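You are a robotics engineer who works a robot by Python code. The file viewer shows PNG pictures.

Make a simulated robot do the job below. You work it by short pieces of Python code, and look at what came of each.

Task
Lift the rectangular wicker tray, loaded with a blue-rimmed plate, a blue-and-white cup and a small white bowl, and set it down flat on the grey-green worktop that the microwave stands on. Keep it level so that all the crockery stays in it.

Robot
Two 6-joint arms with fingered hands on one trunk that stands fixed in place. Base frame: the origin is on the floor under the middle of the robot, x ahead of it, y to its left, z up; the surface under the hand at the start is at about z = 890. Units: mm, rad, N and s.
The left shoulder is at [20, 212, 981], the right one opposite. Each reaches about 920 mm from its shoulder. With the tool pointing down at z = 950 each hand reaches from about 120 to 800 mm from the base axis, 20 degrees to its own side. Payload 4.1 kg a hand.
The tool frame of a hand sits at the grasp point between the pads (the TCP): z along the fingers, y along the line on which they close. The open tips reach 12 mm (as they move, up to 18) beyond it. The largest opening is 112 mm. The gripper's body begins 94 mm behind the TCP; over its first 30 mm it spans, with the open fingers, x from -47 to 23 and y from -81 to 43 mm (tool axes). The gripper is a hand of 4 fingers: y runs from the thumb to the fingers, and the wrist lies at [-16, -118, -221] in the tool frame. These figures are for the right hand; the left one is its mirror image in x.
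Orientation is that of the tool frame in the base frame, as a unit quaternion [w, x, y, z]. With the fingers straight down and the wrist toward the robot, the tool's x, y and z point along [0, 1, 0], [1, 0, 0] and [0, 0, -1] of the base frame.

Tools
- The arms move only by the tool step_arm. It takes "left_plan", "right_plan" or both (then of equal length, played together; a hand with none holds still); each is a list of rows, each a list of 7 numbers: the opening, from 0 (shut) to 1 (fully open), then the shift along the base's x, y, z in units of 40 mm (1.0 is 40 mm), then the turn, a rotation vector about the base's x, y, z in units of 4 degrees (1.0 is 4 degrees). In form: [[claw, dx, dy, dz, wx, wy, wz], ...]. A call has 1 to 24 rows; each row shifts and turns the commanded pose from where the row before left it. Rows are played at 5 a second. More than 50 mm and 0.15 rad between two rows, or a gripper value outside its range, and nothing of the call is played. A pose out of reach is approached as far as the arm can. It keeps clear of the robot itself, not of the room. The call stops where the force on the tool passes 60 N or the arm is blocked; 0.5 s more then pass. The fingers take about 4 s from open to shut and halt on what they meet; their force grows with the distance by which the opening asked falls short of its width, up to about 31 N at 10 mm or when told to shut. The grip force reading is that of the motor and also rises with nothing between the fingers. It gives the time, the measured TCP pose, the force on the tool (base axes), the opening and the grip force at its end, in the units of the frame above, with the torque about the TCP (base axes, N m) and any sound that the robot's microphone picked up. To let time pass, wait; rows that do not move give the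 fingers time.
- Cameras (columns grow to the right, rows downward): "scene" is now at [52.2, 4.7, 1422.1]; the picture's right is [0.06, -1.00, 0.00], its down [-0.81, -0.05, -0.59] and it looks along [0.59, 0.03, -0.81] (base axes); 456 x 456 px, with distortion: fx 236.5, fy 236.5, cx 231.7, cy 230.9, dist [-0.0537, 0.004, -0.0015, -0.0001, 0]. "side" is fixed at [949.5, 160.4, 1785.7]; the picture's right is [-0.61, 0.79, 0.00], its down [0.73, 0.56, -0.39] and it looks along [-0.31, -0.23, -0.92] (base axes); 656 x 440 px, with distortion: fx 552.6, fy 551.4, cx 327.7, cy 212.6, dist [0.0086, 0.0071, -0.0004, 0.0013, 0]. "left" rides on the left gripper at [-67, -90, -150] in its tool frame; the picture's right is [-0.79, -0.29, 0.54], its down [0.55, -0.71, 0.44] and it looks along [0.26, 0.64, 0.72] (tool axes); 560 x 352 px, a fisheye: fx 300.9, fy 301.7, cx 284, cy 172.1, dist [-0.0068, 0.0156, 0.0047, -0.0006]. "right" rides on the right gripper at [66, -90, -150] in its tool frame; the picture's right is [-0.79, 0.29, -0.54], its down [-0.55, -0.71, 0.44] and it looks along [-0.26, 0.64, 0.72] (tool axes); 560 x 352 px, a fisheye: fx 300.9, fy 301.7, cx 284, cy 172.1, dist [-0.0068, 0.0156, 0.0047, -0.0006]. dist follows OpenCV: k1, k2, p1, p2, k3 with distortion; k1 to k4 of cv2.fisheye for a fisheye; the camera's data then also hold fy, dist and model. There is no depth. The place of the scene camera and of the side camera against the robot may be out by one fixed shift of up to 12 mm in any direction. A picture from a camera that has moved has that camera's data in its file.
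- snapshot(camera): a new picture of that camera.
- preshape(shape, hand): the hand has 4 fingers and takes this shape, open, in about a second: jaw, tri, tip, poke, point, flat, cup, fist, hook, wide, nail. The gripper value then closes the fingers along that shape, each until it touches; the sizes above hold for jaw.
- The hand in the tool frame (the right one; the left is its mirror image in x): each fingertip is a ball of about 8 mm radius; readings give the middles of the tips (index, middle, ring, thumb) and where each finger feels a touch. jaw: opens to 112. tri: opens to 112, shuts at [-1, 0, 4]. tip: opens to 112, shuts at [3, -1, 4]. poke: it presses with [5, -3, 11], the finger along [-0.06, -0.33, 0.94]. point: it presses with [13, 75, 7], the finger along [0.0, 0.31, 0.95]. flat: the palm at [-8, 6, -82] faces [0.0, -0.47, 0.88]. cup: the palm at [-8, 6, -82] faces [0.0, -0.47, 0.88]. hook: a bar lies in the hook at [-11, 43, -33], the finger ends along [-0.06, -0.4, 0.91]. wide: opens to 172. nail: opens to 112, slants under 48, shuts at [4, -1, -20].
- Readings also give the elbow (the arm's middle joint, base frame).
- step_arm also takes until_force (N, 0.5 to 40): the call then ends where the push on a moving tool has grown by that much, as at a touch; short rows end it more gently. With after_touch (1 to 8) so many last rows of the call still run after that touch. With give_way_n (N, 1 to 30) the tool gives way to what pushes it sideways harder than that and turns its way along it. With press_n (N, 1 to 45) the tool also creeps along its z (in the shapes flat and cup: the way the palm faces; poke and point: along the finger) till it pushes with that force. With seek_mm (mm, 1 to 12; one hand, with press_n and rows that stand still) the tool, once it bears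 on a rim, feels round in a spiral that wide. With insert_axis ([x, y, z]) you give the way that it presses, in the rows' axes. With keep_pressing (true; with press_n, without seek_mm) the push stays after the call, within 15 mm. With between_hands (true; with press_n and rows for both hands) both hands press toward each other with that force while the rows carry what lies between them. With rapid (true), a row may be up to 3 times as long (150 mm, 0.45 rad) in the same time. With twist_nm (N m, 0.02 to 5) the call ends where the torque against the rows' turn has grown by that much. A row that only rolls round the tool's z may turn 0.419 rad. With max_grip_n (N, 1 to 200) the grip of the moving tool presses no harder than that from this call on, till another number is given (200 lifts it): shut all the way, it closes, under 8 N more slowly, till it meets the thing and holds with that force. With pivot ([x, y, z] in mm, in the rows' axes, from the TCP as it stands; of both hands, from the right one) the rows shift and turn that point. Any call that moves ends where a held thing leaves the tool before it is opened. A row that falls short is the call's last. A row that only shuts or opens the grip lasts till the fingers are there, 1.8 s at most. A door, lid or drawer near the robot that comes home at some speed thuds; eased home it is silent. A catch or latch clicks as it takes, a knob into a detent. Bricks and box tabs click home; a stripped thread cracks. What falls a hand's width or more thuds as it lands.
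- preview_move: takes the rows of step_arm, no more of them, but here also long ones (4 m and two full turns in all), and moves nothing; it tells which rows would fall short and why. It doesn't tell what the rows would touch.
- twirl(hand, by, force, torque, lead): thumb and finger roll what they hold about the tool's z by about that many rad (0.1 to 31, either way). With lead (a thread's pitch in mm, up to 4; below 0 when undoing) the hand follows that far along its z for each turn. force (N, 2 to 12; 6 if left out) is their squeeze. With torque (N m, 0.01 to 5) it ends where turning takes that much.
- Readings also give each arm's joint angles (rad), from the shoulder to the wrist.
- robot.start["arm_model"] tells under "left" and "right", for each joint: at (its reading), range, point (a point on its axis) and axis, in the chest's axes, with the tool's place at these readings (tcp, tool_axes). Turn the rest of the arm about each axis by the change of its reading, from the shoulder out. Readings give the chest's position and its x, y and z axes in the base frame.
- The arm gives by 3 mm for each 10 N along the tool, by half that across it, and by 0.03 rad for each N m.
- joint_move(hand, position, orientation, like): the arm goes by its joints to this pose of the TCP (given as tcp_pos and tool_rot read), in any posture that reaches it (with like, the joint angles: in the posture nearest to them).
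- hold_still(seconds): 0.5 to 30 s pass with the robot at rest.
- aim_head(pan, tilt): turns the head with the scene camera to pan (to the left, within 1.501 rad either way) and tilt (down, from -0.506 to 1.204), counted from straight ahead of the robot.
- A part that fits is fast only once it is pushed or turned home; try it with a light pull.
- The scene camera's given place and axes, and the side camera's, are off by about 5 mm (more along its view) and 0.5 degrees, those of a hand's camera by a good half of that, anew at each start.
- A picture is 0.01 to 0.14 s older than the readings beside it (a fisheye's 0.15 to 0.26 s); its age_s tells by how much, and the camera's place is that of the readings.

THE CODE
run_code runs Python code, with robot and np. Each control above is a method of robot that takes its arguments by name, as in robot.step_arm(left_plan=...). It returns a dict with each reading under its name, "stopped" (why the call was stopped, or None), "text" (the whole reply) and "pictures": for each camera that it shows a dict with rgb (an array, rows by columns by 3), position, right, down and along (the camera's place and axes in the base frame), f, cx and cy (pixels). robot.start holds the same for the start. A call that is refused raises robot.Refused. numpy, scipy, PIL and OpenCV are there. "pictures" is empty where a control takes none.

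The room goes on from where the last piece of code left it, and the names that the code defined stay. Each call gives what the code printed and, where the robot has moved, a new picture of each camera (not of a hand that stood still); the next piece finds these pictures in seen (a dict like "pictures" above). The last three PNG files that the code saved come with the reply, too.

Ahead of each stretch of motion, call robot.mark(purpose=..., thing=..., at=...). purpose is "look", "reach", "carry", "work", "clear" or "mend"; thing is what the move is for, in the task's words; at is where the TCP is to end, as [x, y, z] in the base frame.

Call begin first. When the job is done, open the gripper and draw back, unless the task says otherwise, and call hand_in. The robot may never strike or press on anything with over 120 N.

Request:
begin()

```text
The code runs in /workdir/runs/start0.
t: 0.0
left_tcp_pos: [431.7, 171.9, 1069.9]
left_tool_rot: [0.001, 0.707, 0.708, 0.0]
left_contact_force: [-0.3, -0.3, 0.0]
left_torque: [0.0, -0.03, 0.02]
left_width: 111.7
left_finger_force: 0.0
left_shape: jaw
left_fingertips: [[-12.0, 63.3, 4.5], [10.8, 63.6, 3.7], [34.2, 63.9, -0.5], [0.7, -63.7, 1.7]]
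left_joint angles: [-0.527, 0.002, 0.0, 2.178, -0.937, 0.735, 1.059]
left_elbow: [50.4, 322.9, 1336.9]
right_tcp_pos: [539.5, -294.1, 1064.5]
right_tool_rot: [0.0, 0.707, 0.707, 0.0]
right_contact_force: [0.2, 0.4, 0.0]
right_torque: [0.01, -0.01, -0.01]
right_width: 111.9
right_finger_force: 0.1
right_shape: jaw
right_fingertips: [[12.4, 62.8, 4.0], [-10.5, 64.5, 4.2], [-33.4, 64.0, 0.2], [0.4, -64.0, 2.3]]
right_joint angles: [-0.157, 0.202, 0.0, 1.752, -0.641, 0.654, 0.449]
right_elbow: [129.4, -315.8, 1322.5]
chest position: [-0.5, -0.4, 980.7]
chest axes: [[1.0, 0.0, 0.0], [0.0, 1.0, 0.0], [0.0, 0.0, 1.0]]
head pan, tilt: [0.058, 0.942]
at 0 s; pictures: scene, right, left, side
```

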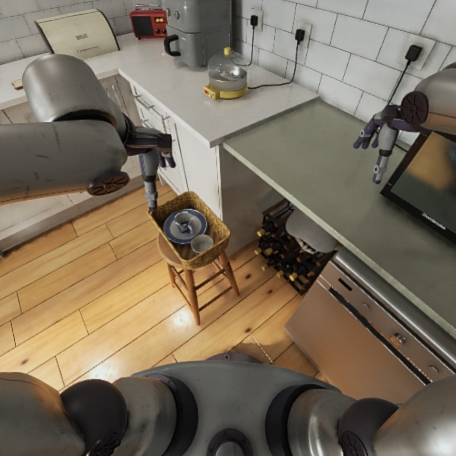

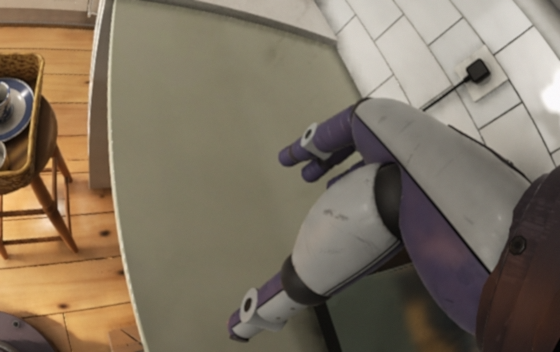

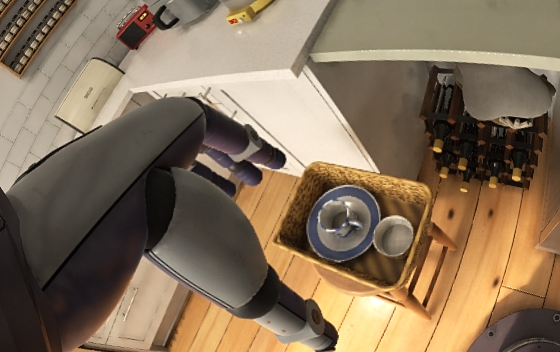

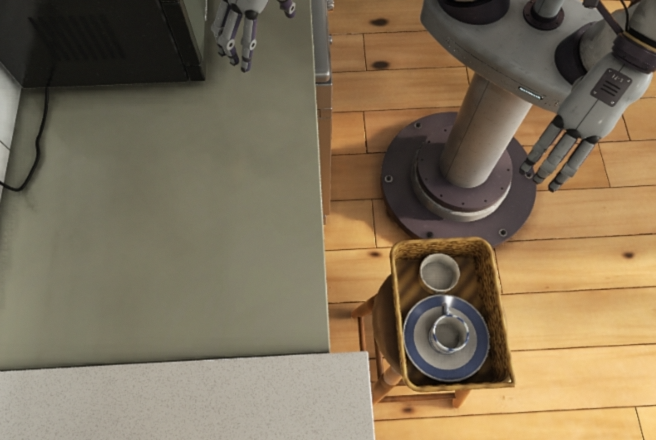

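```python
from PIL import Image
import cv2, json
S=robot.start
print(S.keys())
for k,p in S['pictures'].items():
    print(k,{a:(b if a!='rgb' else b.shape) for a,b in p.items()})
print(S['arm_model'])
def up(p,box,s,name):
    im=Image.fromarray(p['rgb']).crop(box)
    im=im.resize((im.width*s,im.height*s),Image.LANCZOS); im.save(name)
P=S['pictures']
up(P['scene'],(130,170,260,330),7,'a.png')
up(P['side'],(340,210,540,420),5,'b.png')
up(P['left'],(260,140,470,330),5,'c.png')
```

```text
dict_keys(['stopped', 'text', 't', 'left_tcp_pos', 'left_tool_rot', 'left_contact_force', 'left_torque', 'left_width', 'left_finger_force', 'left_shape', 'left_fingertips', 'left_joint angles', 'left_elbow', 'right_tcp_pos', 'right_tool_rot', 'right_contact_force', 'right_torque', 'right_width', 'right_finger_force', 'right_shape', 'right_fingertips', 'right_joint angles', 'right_elbow', 'chest position', 'chest axes', 'head pan, tilt', 'pictures', 'arm_model'])
scene {'position': array([  52.2,    4.7, 1422.1]), 'right': array([ 0.0577, -0.9983,  0.    ]), 'down': array([-0.8072, -0.0467, -0.5885]), 'along': array([ 0.5875,  0.034 , -0.8085]), 'f': 236.5, 'cx': 231.7, 'cy': 230.9, 'fy': 236.5, 'dist': array([-0.0537,  0.004 , -0.0015, -0.0001,  0.    ]), 'model': 'radial', 'age_s': 0.095, 'rgb': (456, 456, 3)}
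right {'position': array([ 449.1, -227.2, 1213.8]), 'right': array([ 0.2863, -0.7918,  0.5395]), 'down': array([-0.7105, -0.5532, -0.435 ]), 'along': array([ 0.6429, -0.2587, -0.7209]), 'f': 300.9, 'cx': 284.0, 'cy': 172.1, 'fy': 301.7, 'dist': array([-0.0068,  0.0156,  0.0047, -0.0006]), 'model': 'fisheye', 'age_s': 0.198, 'rgb': (352, 560, 3)}
left {'position': array([ 340.9,  105.9, 1218.9]), 'right': array([-0.2851, -0.7932, -0.5381]), 'down': array([-0.7111,  0.5515, -0.4362]), 'along': array([ 0.6428,  0.2583, -0.7212]), 'f': 300.9, 'cx': 284.0, 'cy': 172.1, 'fy': 301.7, 'dist': array([-0.0068,  0.0156,  0.0047, -0.0006]), 'model': 'fisheye', 'age_s': 0.167, 'rgb': (352, 560, 3)}
side {'position': array([ 949.5,  160.4, 1785.7]), 'right': array([-0.6094,  0.7929,  0.    ]), 'down': array([ 0.7316,  0.5623, -0.3856]), 'along': array([-0.3057, -0.235 , -0.9227]), 'f': 552.6, 'cx': 327.7, 'cy': 212.6, 'fy': 551.4, 'dist': array([ 0.0086,  0.0071, -0.0004,  0.0013,  0.    ]), 'model': 'radial', 'age_s': 0.084, 'rgb': (440, 656, 3)}
{'left': {'at': [-0.52761, 0.00122, 0.0, 2.17817, -0.93637, 0.73409, 1.05872], 'range': [[-2.25147, 2.25147], [-1.46608, 2.05949], [0.0, 0.0], [0.03491, 2.56563], [-2.86234, 2.86234], [-2.00713, 2.00713], [-3.00197, 3.00197]], 'point': [[20.0, 156.6, -151.4], [20.0, 211.9, 0.0], [20.1, 250.1, 104.9], [51.8, 322.1, 356.0], [133.4, 270.1, 352.0], [312.3, 189.2, 309.3], [354.5, 189.2, 253.4]], 'axis': [[0.0, 0.3429, 0.9394], [0.5035, 0.8116, -0.2963], [0.0, 0.0, 0.0], [0.5035, 0.8116, -0.2963], [-0.7089, 0.5841, 0.3955], [0.6963, 0.4899, 0.5246], [-0.6018, 0.0, 0.7987]], 'slides': [False, False, False, False, False, False, False], 'tcp': [430.5, 172.7, 88.0], 'tool_axes': [[0.0001, 1.0, 0.0001], [1.0, -0.0001, -0.0001], [-0.0001, 0.0001, -1.0]]},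 'right': {'at': [-0.15638, 0.20333, 0.0, 1.75214, -0.64054, 0.6552, 0.44855], 'range': [[-2.25147, 2.25147], [-1.46608, 2.05949], [0.0, 0.0], [0.03491, 2.56563], [-2.86234, 2.86234], [-2.00713, 2.00713], [-3.00197, 3.00197]], 'point': [[20.0, -156.6, -151.4], [20.0, -211.9, 0.0], [42.3, -246.1, 103.9], [129.4, -318.2, 341.5], [225.1, -304.0, 346.6], [421.6, -309.9, 305.1], [463.7, -309.9, 249.2]], 'axis': [[0.0, 0.3429, -0.9394], [-0.1558, 0.9279, 0.3387], [0.0, 0.0, 0.0], [-0.1558, 0.9279, 0.3387], [0.9157, 0.2643, -0.3029], [-0.3464, 0.9011, -0.2608], [0.6018, 0.0001, -0.7987]], 'slides': [False, False, False, False, False, False, False], 'tcp': [539.8, -293.4, 83.7], 'tool_axes': [[0.0, 1.0, 0.0002], [1.0, 0.0, 0.0], [0.0, 0.0002, -1.0]]}}
at 0 s; pictures: a.png, b.png, c.png
```

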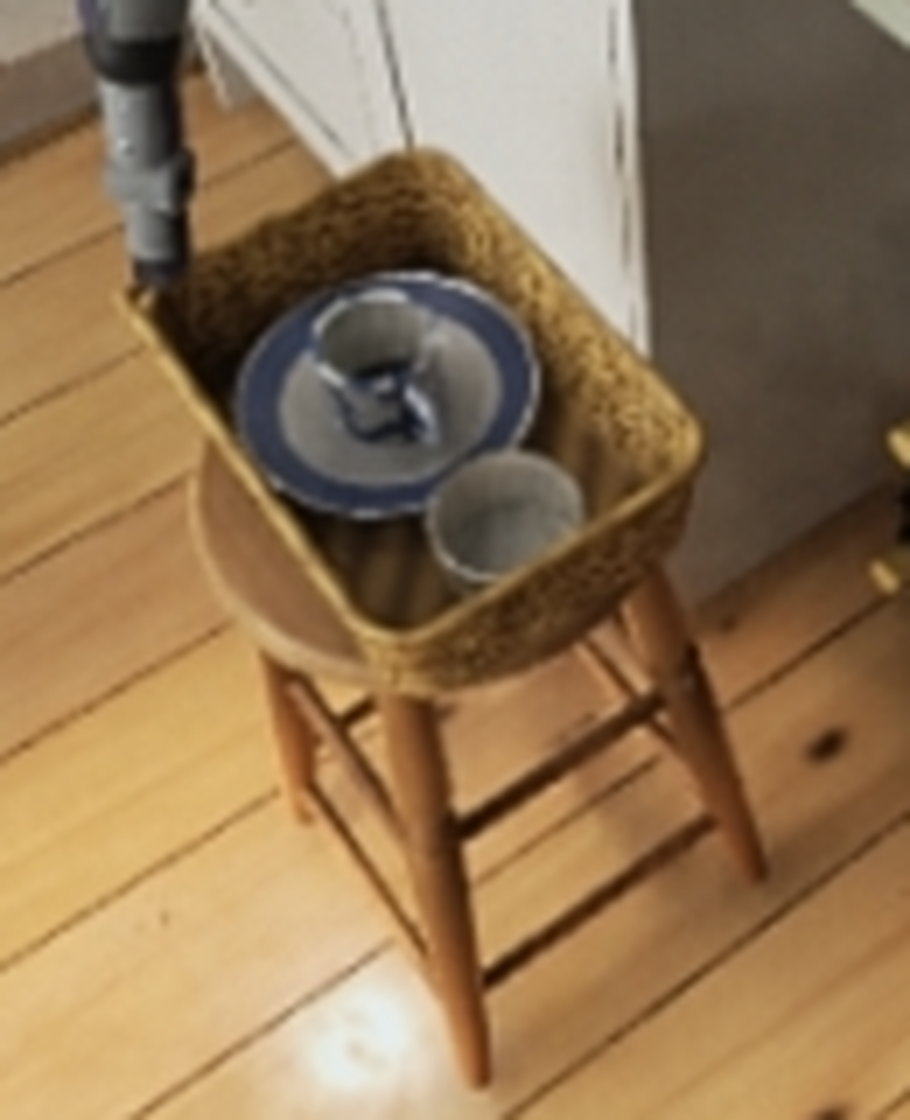

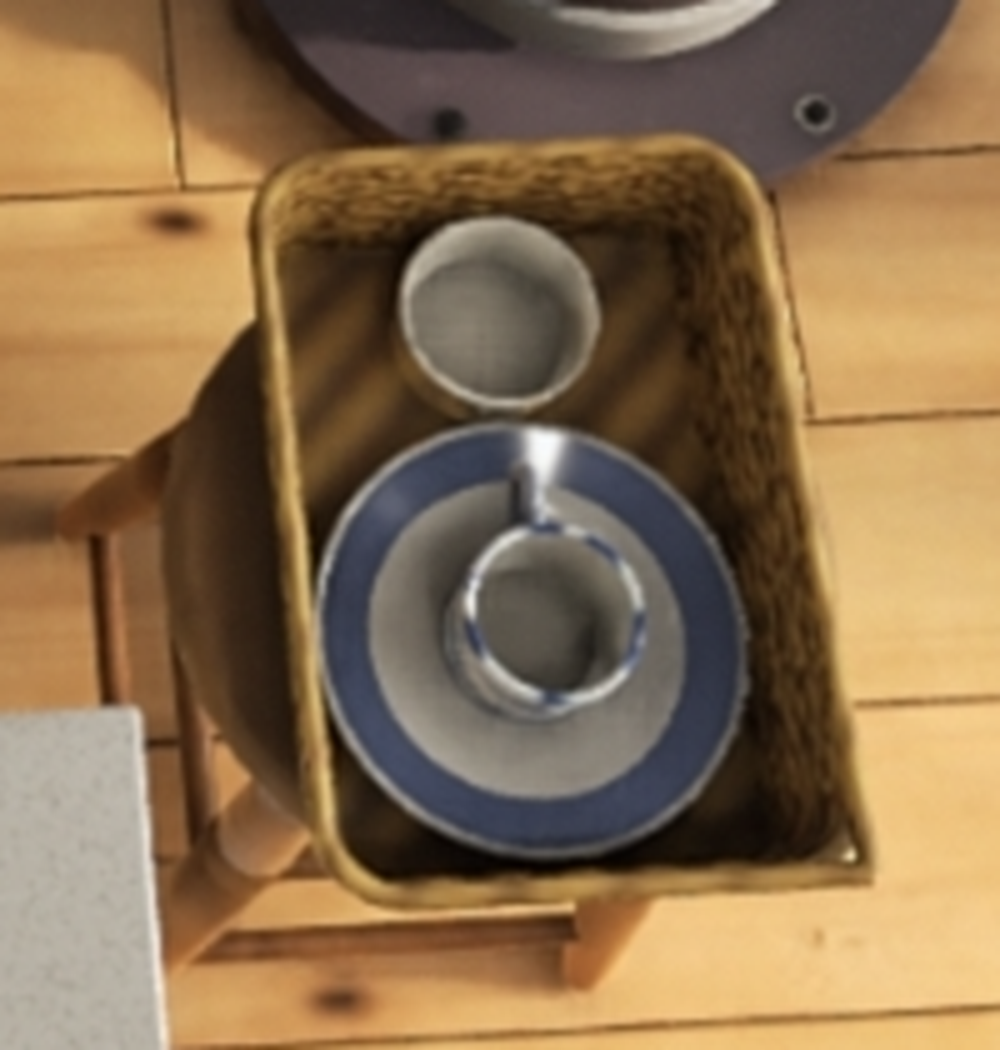

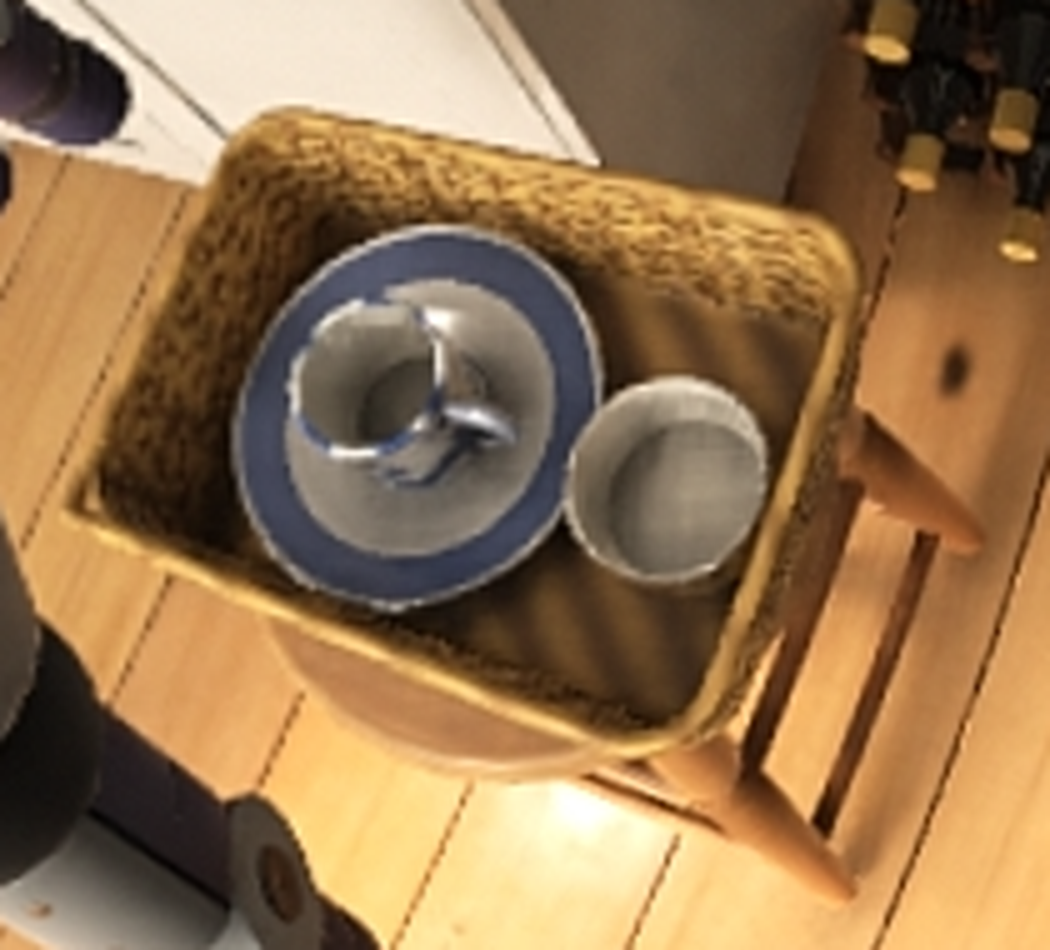

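```python
from scipy.spatial.transform import Rotation as R
from scipy.optimize import least_squares
def Kof(p): return np.array([[p['f'],0,p['cx']],[0,p.get('fy',p['f']),p['cy']],[0,0,1.]])
def ray(p,uv):
    pts=np.array(uv,float).reshape(-1,1,2)
    if p['model']=='fisheye': n=cv2.fisheye.undistortPoints(pts,Kof(p),np.array(p['dist'],float))
    else: n=cv2.undistortPoints(pts,Kof(p),np.array(p['dist'],float))
    n=n.reshape(-1,2)
    d=n[:,:1]*p['right']+n[:,1:]*p['down']+p['along']
    d/=np.linalg.norm(d,axis=1,keepdims=True)
    return d if len(d)>1 else d[0]
def proj(p,X):
    X=np.array(X,float).reshape(-1,3)-p['position']
    c=np.stack([X@p['right'],X@p['down'],X@p['along']],1)
    if p['model']=='fisheye': u,_=cv2.fisheye.projectPoints(c.reshape(-1,1,3),np.zeros(3),np.zeros(3),Kof(p),np.array(p['dist'],float))
    else: u,_=cv2.projectPoints(c.reshape(-1,1,3),np.zeros(3),np.zeros(3),Kof(p),np.array(p['dist'],float))
    return u.reshape(-1,2)
def onz(p,uv,z):
    d=ray(p,uv); 
    if d.ndim==1: return p['position']+d*(z-p['position'][2])/d[2]
    return p['position']+d*((z-p['position'][2])/d[:,2:3])
def tri(obs):
    A=np.zeros((3,3));b=np.zeros(3)
    for p,uv in obs:
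        d=ray(p,uv);M=np.eye(3)-np.outer(d,d);A+=M;b+=M@p['position']
    X=np.linalg.solve(A,b)
    return X.round(1),[round(float(np.linalg.norm(np.cross(X-p['position'],ray(p,uv)))),1) for p,uv in obs]
sc=lambda u,v:(P['scene'],(130+u/7-.5,170+v/7-.5))
si=lambda u,v:(P['side'],(340+u/5-.5,210+v/5-.5))
le=lambda u,v:(P['left'],(260+u/5-.5,140+v/5-.5))
print('sharp corner',tri([sc(122,297),si(868,878),le(68,510)]))
print('far right',tri([sc(420,152),si(345,882),le(265,120)]))
print('near right',tri([sc(700,440),si(280,178),le(842,240)]))
print('near left',tri([sc(380,637),si(725,155),le(675,740)]))
print('cup',tri([sc(371,336),si(555,613),le(367,378)]))
print('bowl',tri([sc(505,517),si(499,313),le(666,480)]))
print('plate',tri([sc(387,394),si(533,640),le(418,416)]))
up(P['scene'],(0,0,456,456),3,'a.png')
up(P['side'],(0,0,656,440),2,'b.png')
up(P['right'],(0,0,560,352),2,'c.png')
```

```text
sharp corner (array([655.3, 378.3, 697.3]), [5.6, 3.4, 2.4])
far right (array([776.9, 223. , 699.8]), [5.9, 3.2, 2.9])
near right (array([565.7,  42.8, 708.3]), [1.6, 1.7, 2.7])
near left (array([441.8, 185.9, 703.1]), [7.8, 4.8, 3.6])
cup (array([640.4, 232.2, 688.5]), [4.1, 3.7, 0.5])
bowl (array([541.9, 146.6, 661.5]), [3.0, 3.0, 2.6])
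plate (array([640.5, 232.6, 633.9]), [3.3, 1.8, 1.5])
at 0 s; pictures: a.png, b.png, c.png
```

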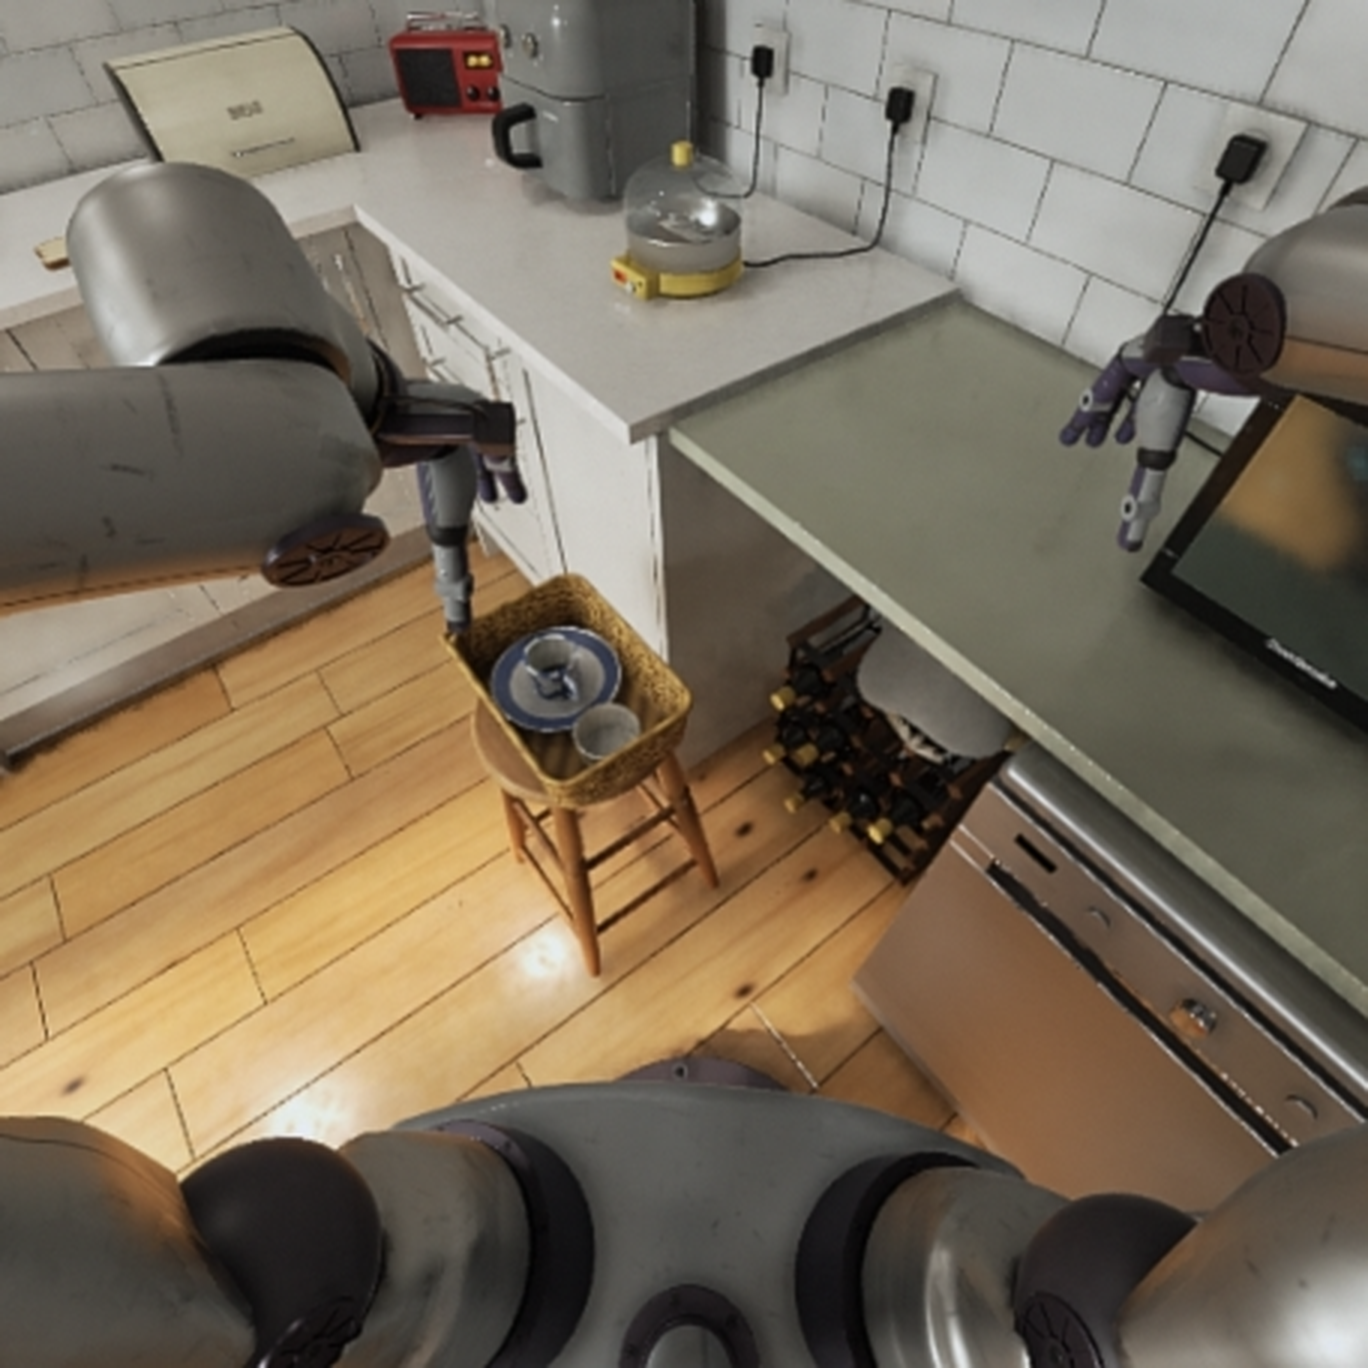

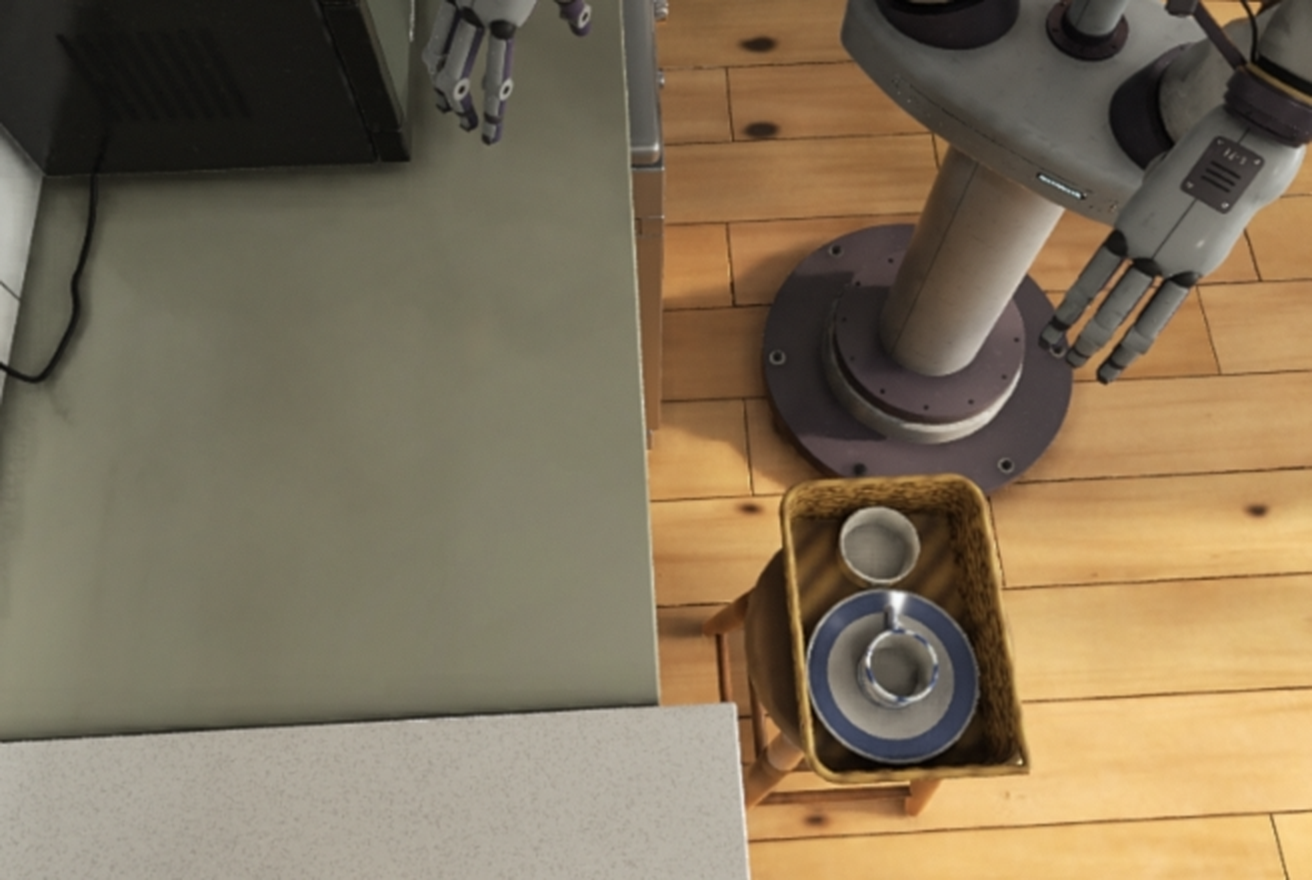

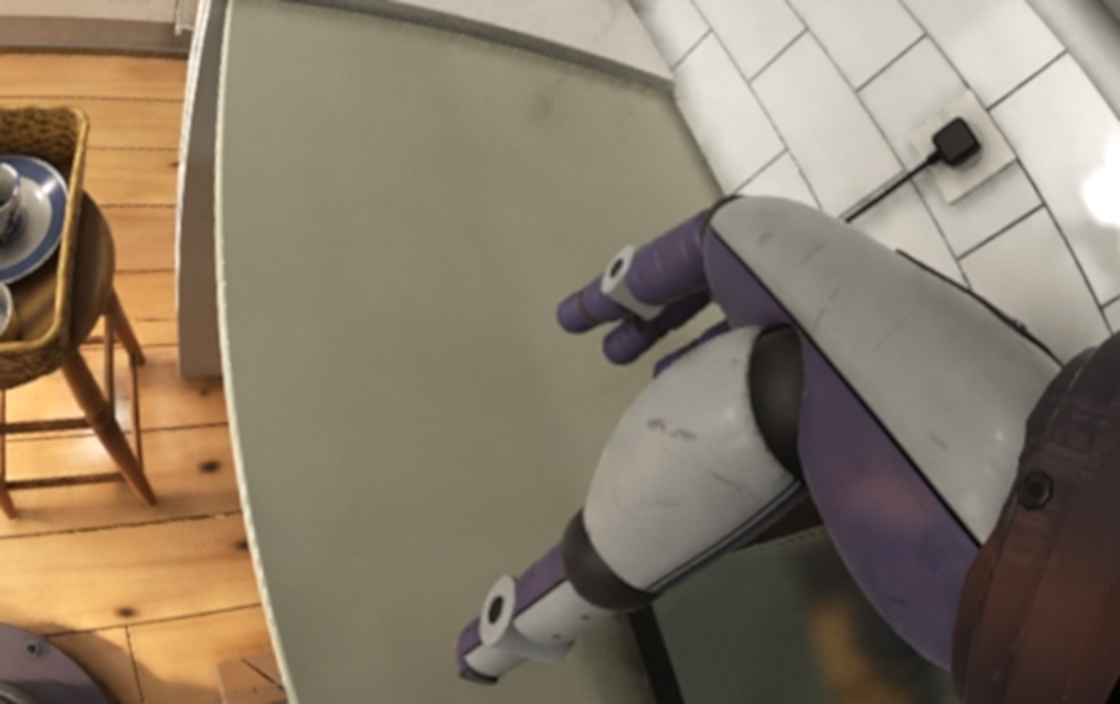

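```python
sc3=lambda u,v:(P['scene'],(u/3-.5,v/3-.5))
si2=lambda u,v:(P['side'],(u/2-.5,v/2-.5))
ri2=lambda u,v:(P['right'],(u/2-.5,v/2-.5))
print('white corner top',tri([sc3(630,427),si2(736,703),(P['left'],(292,68))]))
print('green corner',tri([sc3(671,427),(P['left'],(309,54))]))
print('mw corner',tri([sc3(1142,579),si2(410,160)]))
print('back corner', tri([sc3(960,304),ri2(674,97)]))
for z in (880,890,900):
    print(z,[onz(*si2(*q),z).round() for q in [(660,700),(640,330),(622,10),(410,163),(45,178),(5,400),(0,740),(90,250),(75,330),(35,380)]])
    print('  sc',[onz(*sc3(*q),z).round() for q in [(671,427),(1000,686),(1360,1000),(960,304)]])
def ortho(p,z,x0,x1,y0,y1,s):
    xs=np.arange(x1,x0,-1/s);ys=np.arange(y1,y0,-1/s)
    X,Y=np.meshgrid(xs,ys,indexing='ij')
    uv=proj(p,np.stack([X.ravel(),Y.ravel(),np.full(X.size,z)],1)).reshape(X.shape+(2,)).astype(np.float32)
    im=cv2.remap(p['rgb'],uv[...,0],uv[...,1],cv2.INTER_CUBIC)
    g=100 if s<1.2 else 50
    for x in range(int(np.ceil(x0/g))*g,x1,g):
        r=int((x1-x)*s);cv2.line(im,(0,r),(im.shape[1],r),(0,255,255),1);cv2.putText(im,str(x),(2,r-2),0,.4,(255,0,0),1)
    for y in range(int(np.ceil(y0/g))*g,y1,g):
        c=int((y1-y)*s);cv2.line(im,(c,0),(c,im.shape[0]),(0,255,255),1);cv2.putText(im,str(y),(c+2,12),0,.4,(255,0,0),1)
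    return im
Image.fromarray(np.hstack([ortho(P[k],702,400,820,0,420,1.5) for k in ('scene','side','left')])).save('a.png')
Image.fromarray(np.hstack([ortho(P[k],890,0,1200,-900,400,.7) for k in ('scene','side')])).save('b.png')
```

```text
white corner top (array([808.4, 128. , 919.2]), [3.9, 1.0, 4.3])
green corner (array([854.4,  83.8, 891.5]), [3.0, 3.0])
mw corner (array([ 586.7, -415.1,  919.1]), [3.2, 3.2])
back corner (array([1266.6, -359.4,  871.8]), [4.0, 4.0])
880 [array([837.,  78., 880.]), array([ 582., -141.,  880.]), array([ 294., -389.,  880.]), array([ 574., -435.,  880.]), array([ 805., -705.,  880.]), array([ 985., -548.,  880.]), array([1180., -318.,  880.]), array([ 833., -608.,  880.]), array([ 900., -553.,  880.]), array([ 955., -543.,  880.])]
  sc [array([877.,  86., 880.]), array([ 472., -263.,  880.]), array([ 189., -488.,  880.]), array([1258., -357.,  880.])]
890 [array([839.,  79., 890.]), array([ 586., -138.,  890.]), array([ 302., -383.,  890.]), array([ 578., -428.,  890.]), array([ 807., -695.,  890.]), array([ 984., -540.,  890.]), array([1178., -313.,  890.]), array([ 835., -599.,  890.]), array([ 900., -545.,  890.]), array([ 955., -535.,  890.])]
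  sc [array([862.,  85., 890.]), array([ 465., -259.,  890.]), array([ 187., -479.,  890.]), array([1236., -350.,  890.])]
900 [array([840.,  80., 900.]), array([ 590., -134.,  900.]), array([ 309., -377.,  900.]), array([ 582., -422.,  900.]), array([ 808., -686.,  900.]), array([ 984., -533.,  900.]), array([1175., -307.,  900.]), array([ 836., -591.,  900.]), array([ 901., -537.,  900.]), array([ 955., -527.,  900.])]
  sc [array([847.,  83., 900.]), array([ 457., -254.,  900.]), array([ 184., -470.,  900.]), array([1213., -344.,  900.])]
at 0 s; pictures: a.png, b.png
```

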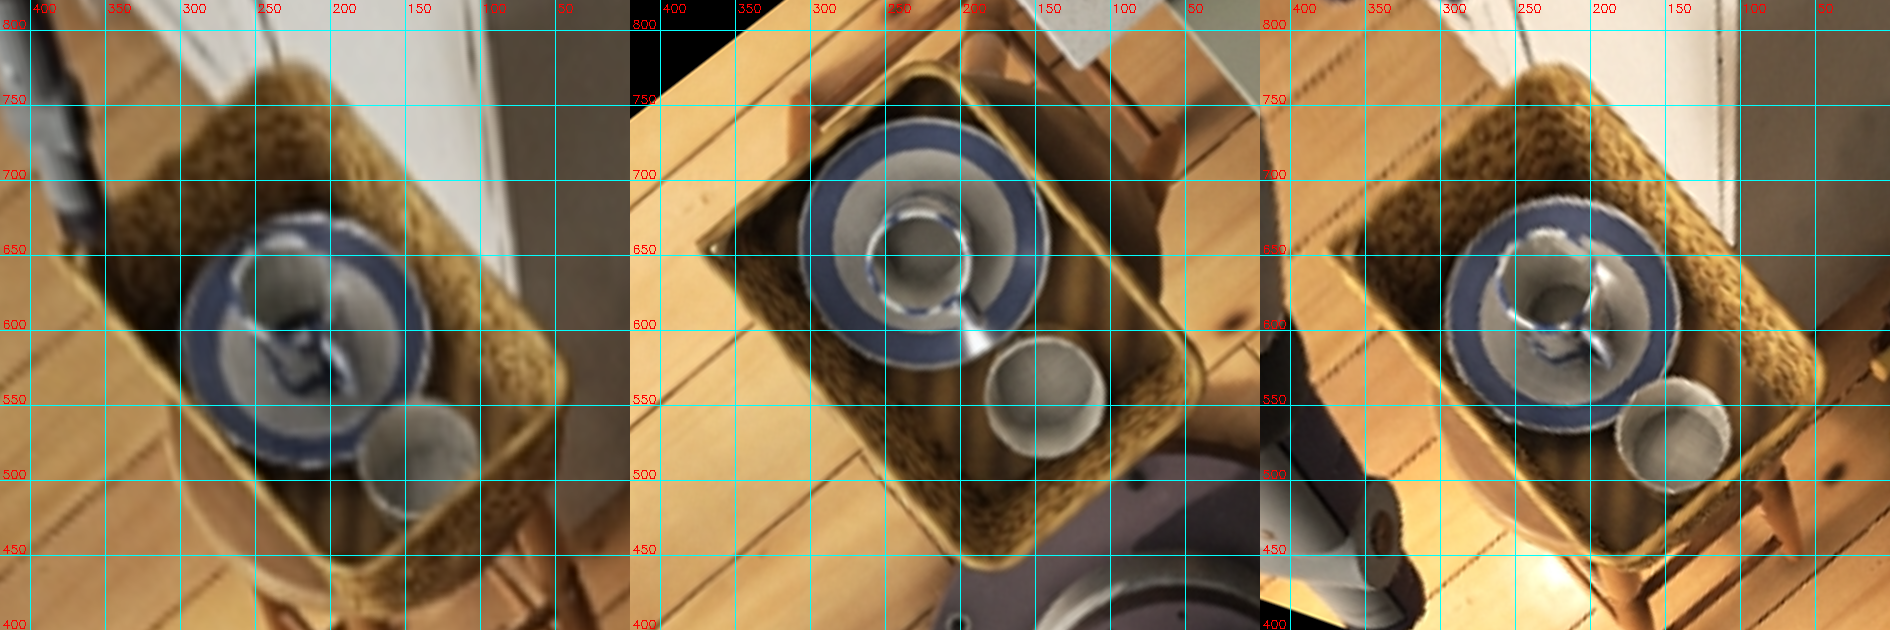

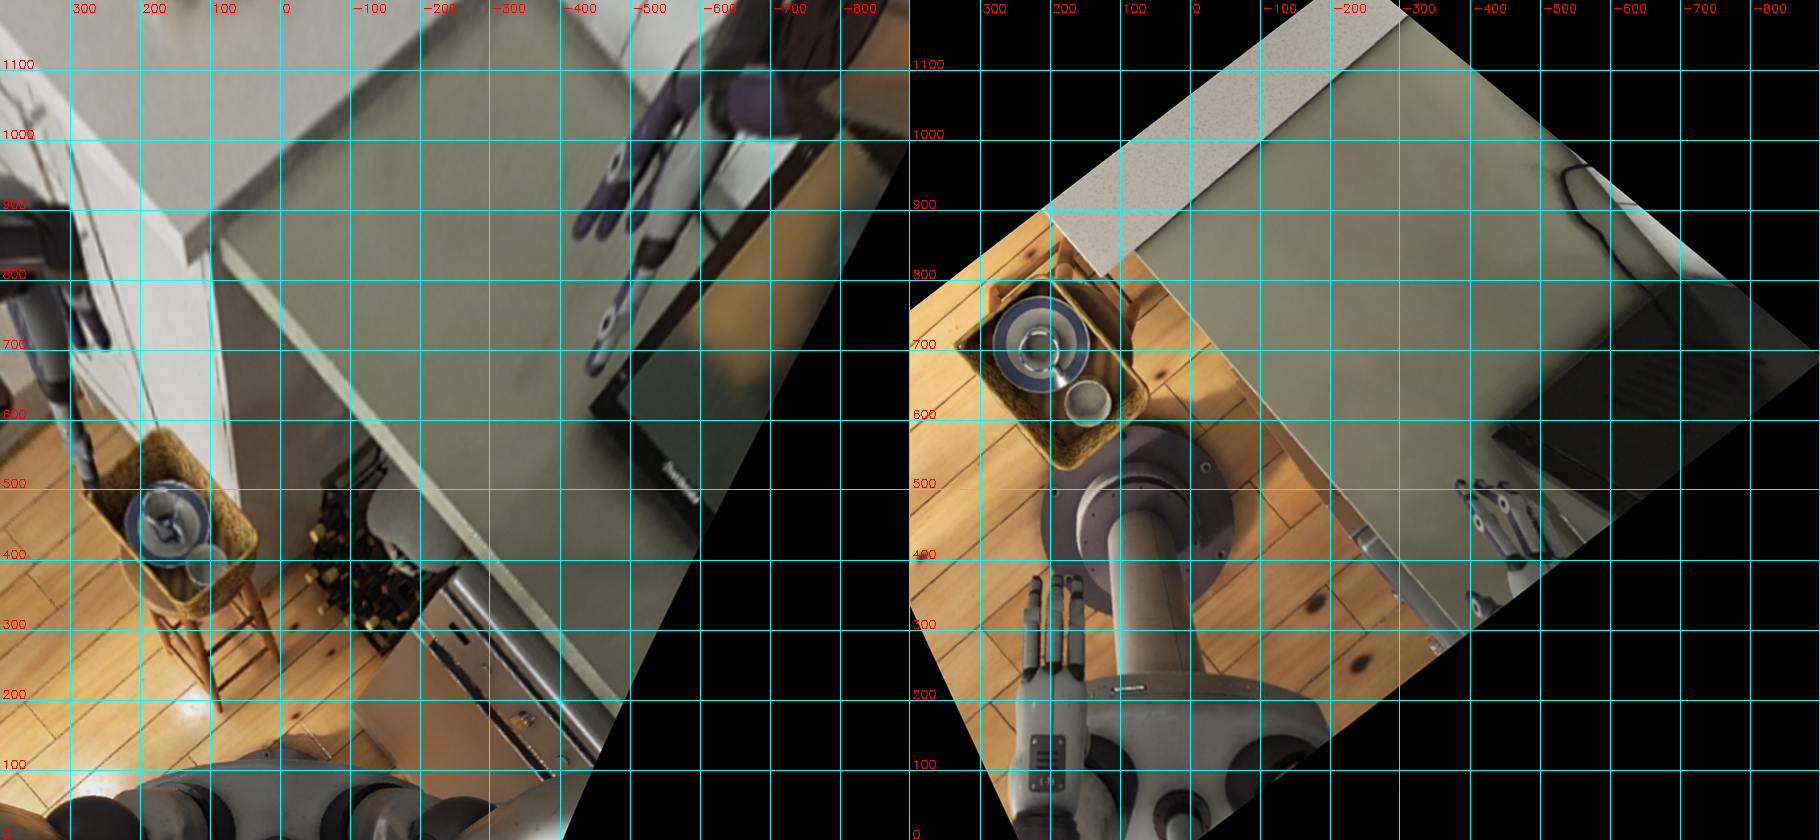

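```python
th=np.radians(40.7)
U=np.array([np.cos(th),np.sin(th),0]);V=np.array([-np.sin(th),np.cos(th),0]);Z=np.array([0,0,1.])
B=np.stack([U,V,Z],1)
room=lambda X:(np.array(X)@B)
base=lambda r:(np.array(r,float)@B.T)
def ortho_r(p,z,u0,u1,v0,v1,s,g=50):
    us=np.arange(u1,u0,-1/s);vs=np.arange(v1,v0,-1/s)
    X,Y=np.meshgrid(us,vs,indexing='ij')
    uv=proj(p,base(np.stack([X.ravel(),Y.ravel(),np.full(X.size,z)],1))).reshape(X.shape+(2,)).astype(np.float32)
    im=cv2.remap(p['rgb'],uv[...,0],uv[...,1],cv2.INTER_CUBIC)
    for x in range(int(np.ceil(u0/g))*g,u1,g):
        r=int((u1-x)*s);cv2.line(im,(0,r),(im.shape[1],r),(0,255,255),1);cv2.putText(im,str(x),(2,r-2),0,.4,(255,0,0),1)
    for y in range(int(np.ceil(v0/g))*g,v1,g):
        c=int((v1-y)*s);cv2.line(im,(c,0),(c,im.shape[0]),(0,255,255),1);cv2.putText(im,str(y),(c+2,12),0,.4,(255,0,0),1)
    return im
Image.fromarray(np.vstack([np.hstack([ortho_r(P[k],702,420,780,-380,-100,2) for k in ks]) for ks in (('scene','side'),('left','right'))])).save('a.png')
AM=S['arm_model'];CH=np.array(S['chest position'])
def fk(h,q):
    m=AM[h];Rm=np.eye(3);t=np.zeros(3);pts=[]
    for i in range(7):
        p=np.array(m['point'][i]);a=np.array(m['axis'][i])
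        pts.append(Rm@p+t+CH)
        if i==2: continue
        Ri=R.from_rotvec(a/np.linalg.norm(a)*(q[i]-m['at'][i])).as_matrix()
        t=t+Rm@(p-Ri@p);Rm=Rm@Ri
    return Rm@np.array(m['tcp'])+t+CH,Rm@np.array(m['tool_axes']).T,np.array(pts)
IDX=[0,1,3,4,5,6]
def ik(h,pos,Rm,q0):
    rg=np.array(AM[h]['range'])[IDX]
    def f(x):
        q=np.zeros(7);q[IDX]=x;p,r,_=fk(h,q)
        return np.r_[p-pos,200*R.from_matrix(r@Rm.T).as_rotvec()]
    s=least_squares(f,np.clip(np.array(q0)[IDX],rg[:,0]+1e-4,rg[:,1]-1e-4),bounds=(rg[:,0],rg[:,1]))
    q=np.zeros(7);q[IDX]=s.x
    return q,np.linalg.norm(s.fun)
def ori(a,roll=0,yaw=0):
    a=np.radians(a)
    M=np.stack([np.cos(a)*U+np.sin(a)*Z,-V,np.sin(a)*U-np.cos(a)*Z],1)
    return R.from_rotvec(Z*np.radians(yaw)).as_matrix()@R.from_rotvec(U*np.radians(roll)).as_matrix()@M
def q2R(q): return R.from_quat([q[1],q[2],q[3],q[0]]).as_matrix()
def track(h,poses,q0,n=6):
    q=np.array(q0);out=[]
    p0,R0,_=fk(h,q)
    for p1,R1 in poses:
        rv=R.from_matrix(R1@R0.T).as_rotvec()
        for s in np.linspace(0,1,n+1)[1:]:
            q,e=ik(h,p0+(p1-p0)*s,R.from_rotvec(rv*s).as_matrix()@R0,q)
        out.append((q,e));p0,R0=p1,R1
    return out
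np.set_printoptions(suppress=True,precision=2,linewidth=200)
for h,v in (('left',-143),('right',-339)):
  for a in (0,15,25,35):
    poses=[(base(r),ori(a)) for r in ([605,v,780],[605,v,672],[500,v,1000],[380,v-380,1000],[380,v-380,950])]
    print(h,a)
    for q,e in track(h,poses,S[h+'_joint angles']):
        pts=fk(h,q)[2]
        print('   ',q,round(e,1),'elbow',room(pts[3]).round(),'wrist',room(pts[5]).round())
```

```text
left 0
    [ 0.41  0.69  0.    1.85 -2.3  -0.41  1.05] 0.0 elbow [ 460.  133. 1193.] wrist [ 622.  -25. 1001.]
    [ 0.41  0.9   0.    1.87 -1.74 -0.31  0.45] 0.0 elbow [ 493.  104. 1129.] wrist [621. -25. 893.]
    [ 0.2   0.21  0.    1.9  -2.78 -0.69  1.77] 0.0 elbow [ 330.  184. 1308.] wrist [ 517.  -25. 1221.]
    [-0.37  0.96  0.    1.01 -2.86 -0.69  2.37] 38.3 elbow [ 352.  -85. 1195.] wrist [ 424. -368. 1193.]
    [-0.36  0.99  0.    1.11 -2.86 -0.57  2.34] 31.5 elbow [ 356.  -91. 1185.] wrist [ 418. -374. 1148.]
left 15
    [ 0.19  0.62  0.    2.08 -0.83 -0.19 -0.38] 0.0 elbow [ 426.   96. 1230.] wrist [564. -25. 998.]
    [ 0.24  0.87  0.    2.   -0.55 -0.33 -0.73] 0.0 elbow [ 472.   61. 1156.] wrist [564. -25. 890.]
    [ 0.13  0.12  0.    2.07 -2.86 -0.39  1.73] 0.0 elbow [ 300.  198. 1321.] wrist [ 459.  -25. 1218.]
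    [-0.4   0.85  0.    1.31 -2.86 -0.32  2.17] 59.9 elbow [ 340.  -61. 1228.] wrist [ 384. -345. 1177.]
    [-0.39  0.89  0.    1.38 -2.86 -0.21  2.15] 52.4 elbow [ 345.  -73. 1214.] wrist [ 378. -351. 1133.]
left 25
    [ 0.27  0.64  0.    2.01 -2.86  0.13  1.51] 40.9 elbow [ 439.  110. 1219.] wrist [ 527.  -78. 1013.]
    [ 0.31  0.89  0.    1.94 -2.86  0.29  1.48] 55.5 elbow [ 483.   75. 1141.] wrist [531. -98. 911.]
    [ 0.09  0.07  0.    2.21 -2.86 -0.16  1.65] 2.8 elbow [ 285.  207. 1325.] wrist [ 423.  -21. 1206.]
    [-0.74  0.95  0.    1.2  -0.87  0.64  0.23] 0.0 elbow [ 241. -116. 1231.] wrist [ 301. -405. 1208.]
    [-0.7   0.97  0.    1.35 -1.09  0.52  0.46] 0.0 elbow [ 253. -119. 1223.] wrist [ 301. -405. 1158.]
left 35
    [ 0.23  0.65  0.    2.14 -2.86  0.42  1.47] 45.3 elbow [ 436.  100. 1220.] wrist [487. -85. 999.]
    [ 0.27  0.92  0.    2.05 -2.86  0.59  1.47] 60.2 elbow [ 481.   59. 1136.] wrist [ 488. -106.  896.]
    [ 0.01  0.04  0.    2.38 -2.58  0.14  1.33] 0.0 elbow [ 275.  210. 1328.] wrist [ 387.  -25. 1191.]
    [-0.76  0.94  0.    1.35 -1.25  0.64  0.51] 0.0 elbow [ 237. -112. 1236.] wrist [ 267. -405. 1191.]
    [-0.71  0.97  0.    1.46 -1.48  0.57  0.75] 0.0 elbow [ 250. -120. 1224.] wrist [ 267. -405. 1141.]
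right 0
    [-0.67  1.66  0.    0.41 -0.97  1.3   1.81] 28.1 elbow [ 250. -180.  996.] wrist [ 544. -219.  997.]
    [-0.62  1.8   0.    0.42 -1.03  1.17  1.92] 31.5 elbow [ 248. -183.  938.] wrist [ 538. -220.  892.]
    [-0.77  1.14  0.    0.8  -0.89  1.55  1.73] 0.0 elbow [ 191. -196. 1181.] wrist [ 484. -221. 1221.]
    [-0.18  1.13  0.    0.4  -0.92  1.28  1.07] 14.0 elbow [ 150. -388. 1119.] wrist [ 348. -587. 1213.]
    [-0.15  1.2   0.    0.4  -0.92  1.25  1.1 ] 4.2 elbow [ 157. -394. 1095.] wrist [ 359. -597. 1169.]
right 15
    [-0.66  1.49  0.    0.81 -1.1   1.07  2.18] 0.0 elbow [ 242. -202. 1052.] wrist [ 532. -221.  990.]
    [-0.6   1.7   0.    0.69 -1.18  1.    2.25] 0.0 elbow [ 249. -200.  971.] wrist [ 532. -221.  882.]
    [-0.76  0.89  0.    1.35 -1.02  1.18  2.16] 0.0 elbow [ 133. -221. 1249.] wrist [ 427. -221. 1210.]
    [-0.13  0.89  0.    0.89 -0.9   0.94  1.36] 0.0 elbow [  89. -401. 1187.] wrist [ 307. -601. 1210.]
    [-0.09  0.88  0.    1.08 -1.02  0.8   1.53] 0.0 elbow [  81. -410. 1186.] wrist [ 307. -601. 1160.]
right 25
    [-0.62  1.35  0.    1.21 -1.42  0.87  2.64] 0.0 elbow [ 227. -230. 1099.] wrist [ 497. -221.  974.]
    [-0.55  1.55  0.    1.13 -1.58  0.83  2.79] 0.0 elbow [ 243. -235. 1021.] wrist [ 497. -221.  866.]
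    [-0.74  0.79  0.    1.6  -1.21  0.99  2.46] 0.0 elbow [ 105. -236. 1270.] wrist [ 392. -221. 1194.]
    [-0.08  0.76  0.    1.19 -1.    0.66  1.61] 0.0 elbow [  49. -406. 1217.] wrist [ 272. -601. 1194.]
    [-0.03  0.78  0.    1.33 -1.2   0.55  1.82] 0.0 elbow [  46. -418. 1207.] wrist [ 272. -601. 1144.]
right 35
    [-0.57  1.3   0.    1.39 -1.72  0.81  3.  ] 5.6 elbow [ 218. -250. 1111.] wrist [ 471. -222.  957.]
    [-0.52  1.54  0.    1.19 -1.75  0.8   3.  ] 16.6 elbow [ 241. -247. 1022.] wrist [ 486. -222.  856.]
    [-0.7   0.72  0.    1.81 -1.5   0.87  2.82] 0.0 elbow [  85. -251. 1282.] wrist [ 360. -221. 1172.]
    [-0.    0.68  0.    1.41 -1.27  0.4   1.96] 0.0 elbow [  17. -413. 1231.] wrist [ 240. -601. 1172.]
    [ 0.07  0.72  0.    1.51 -1.64  0.33  2.32] 0.0 elbow [  14. -431. 1215.] wrist [ 240. -601. 1122.]
at 0 s; pictures: a.png
```

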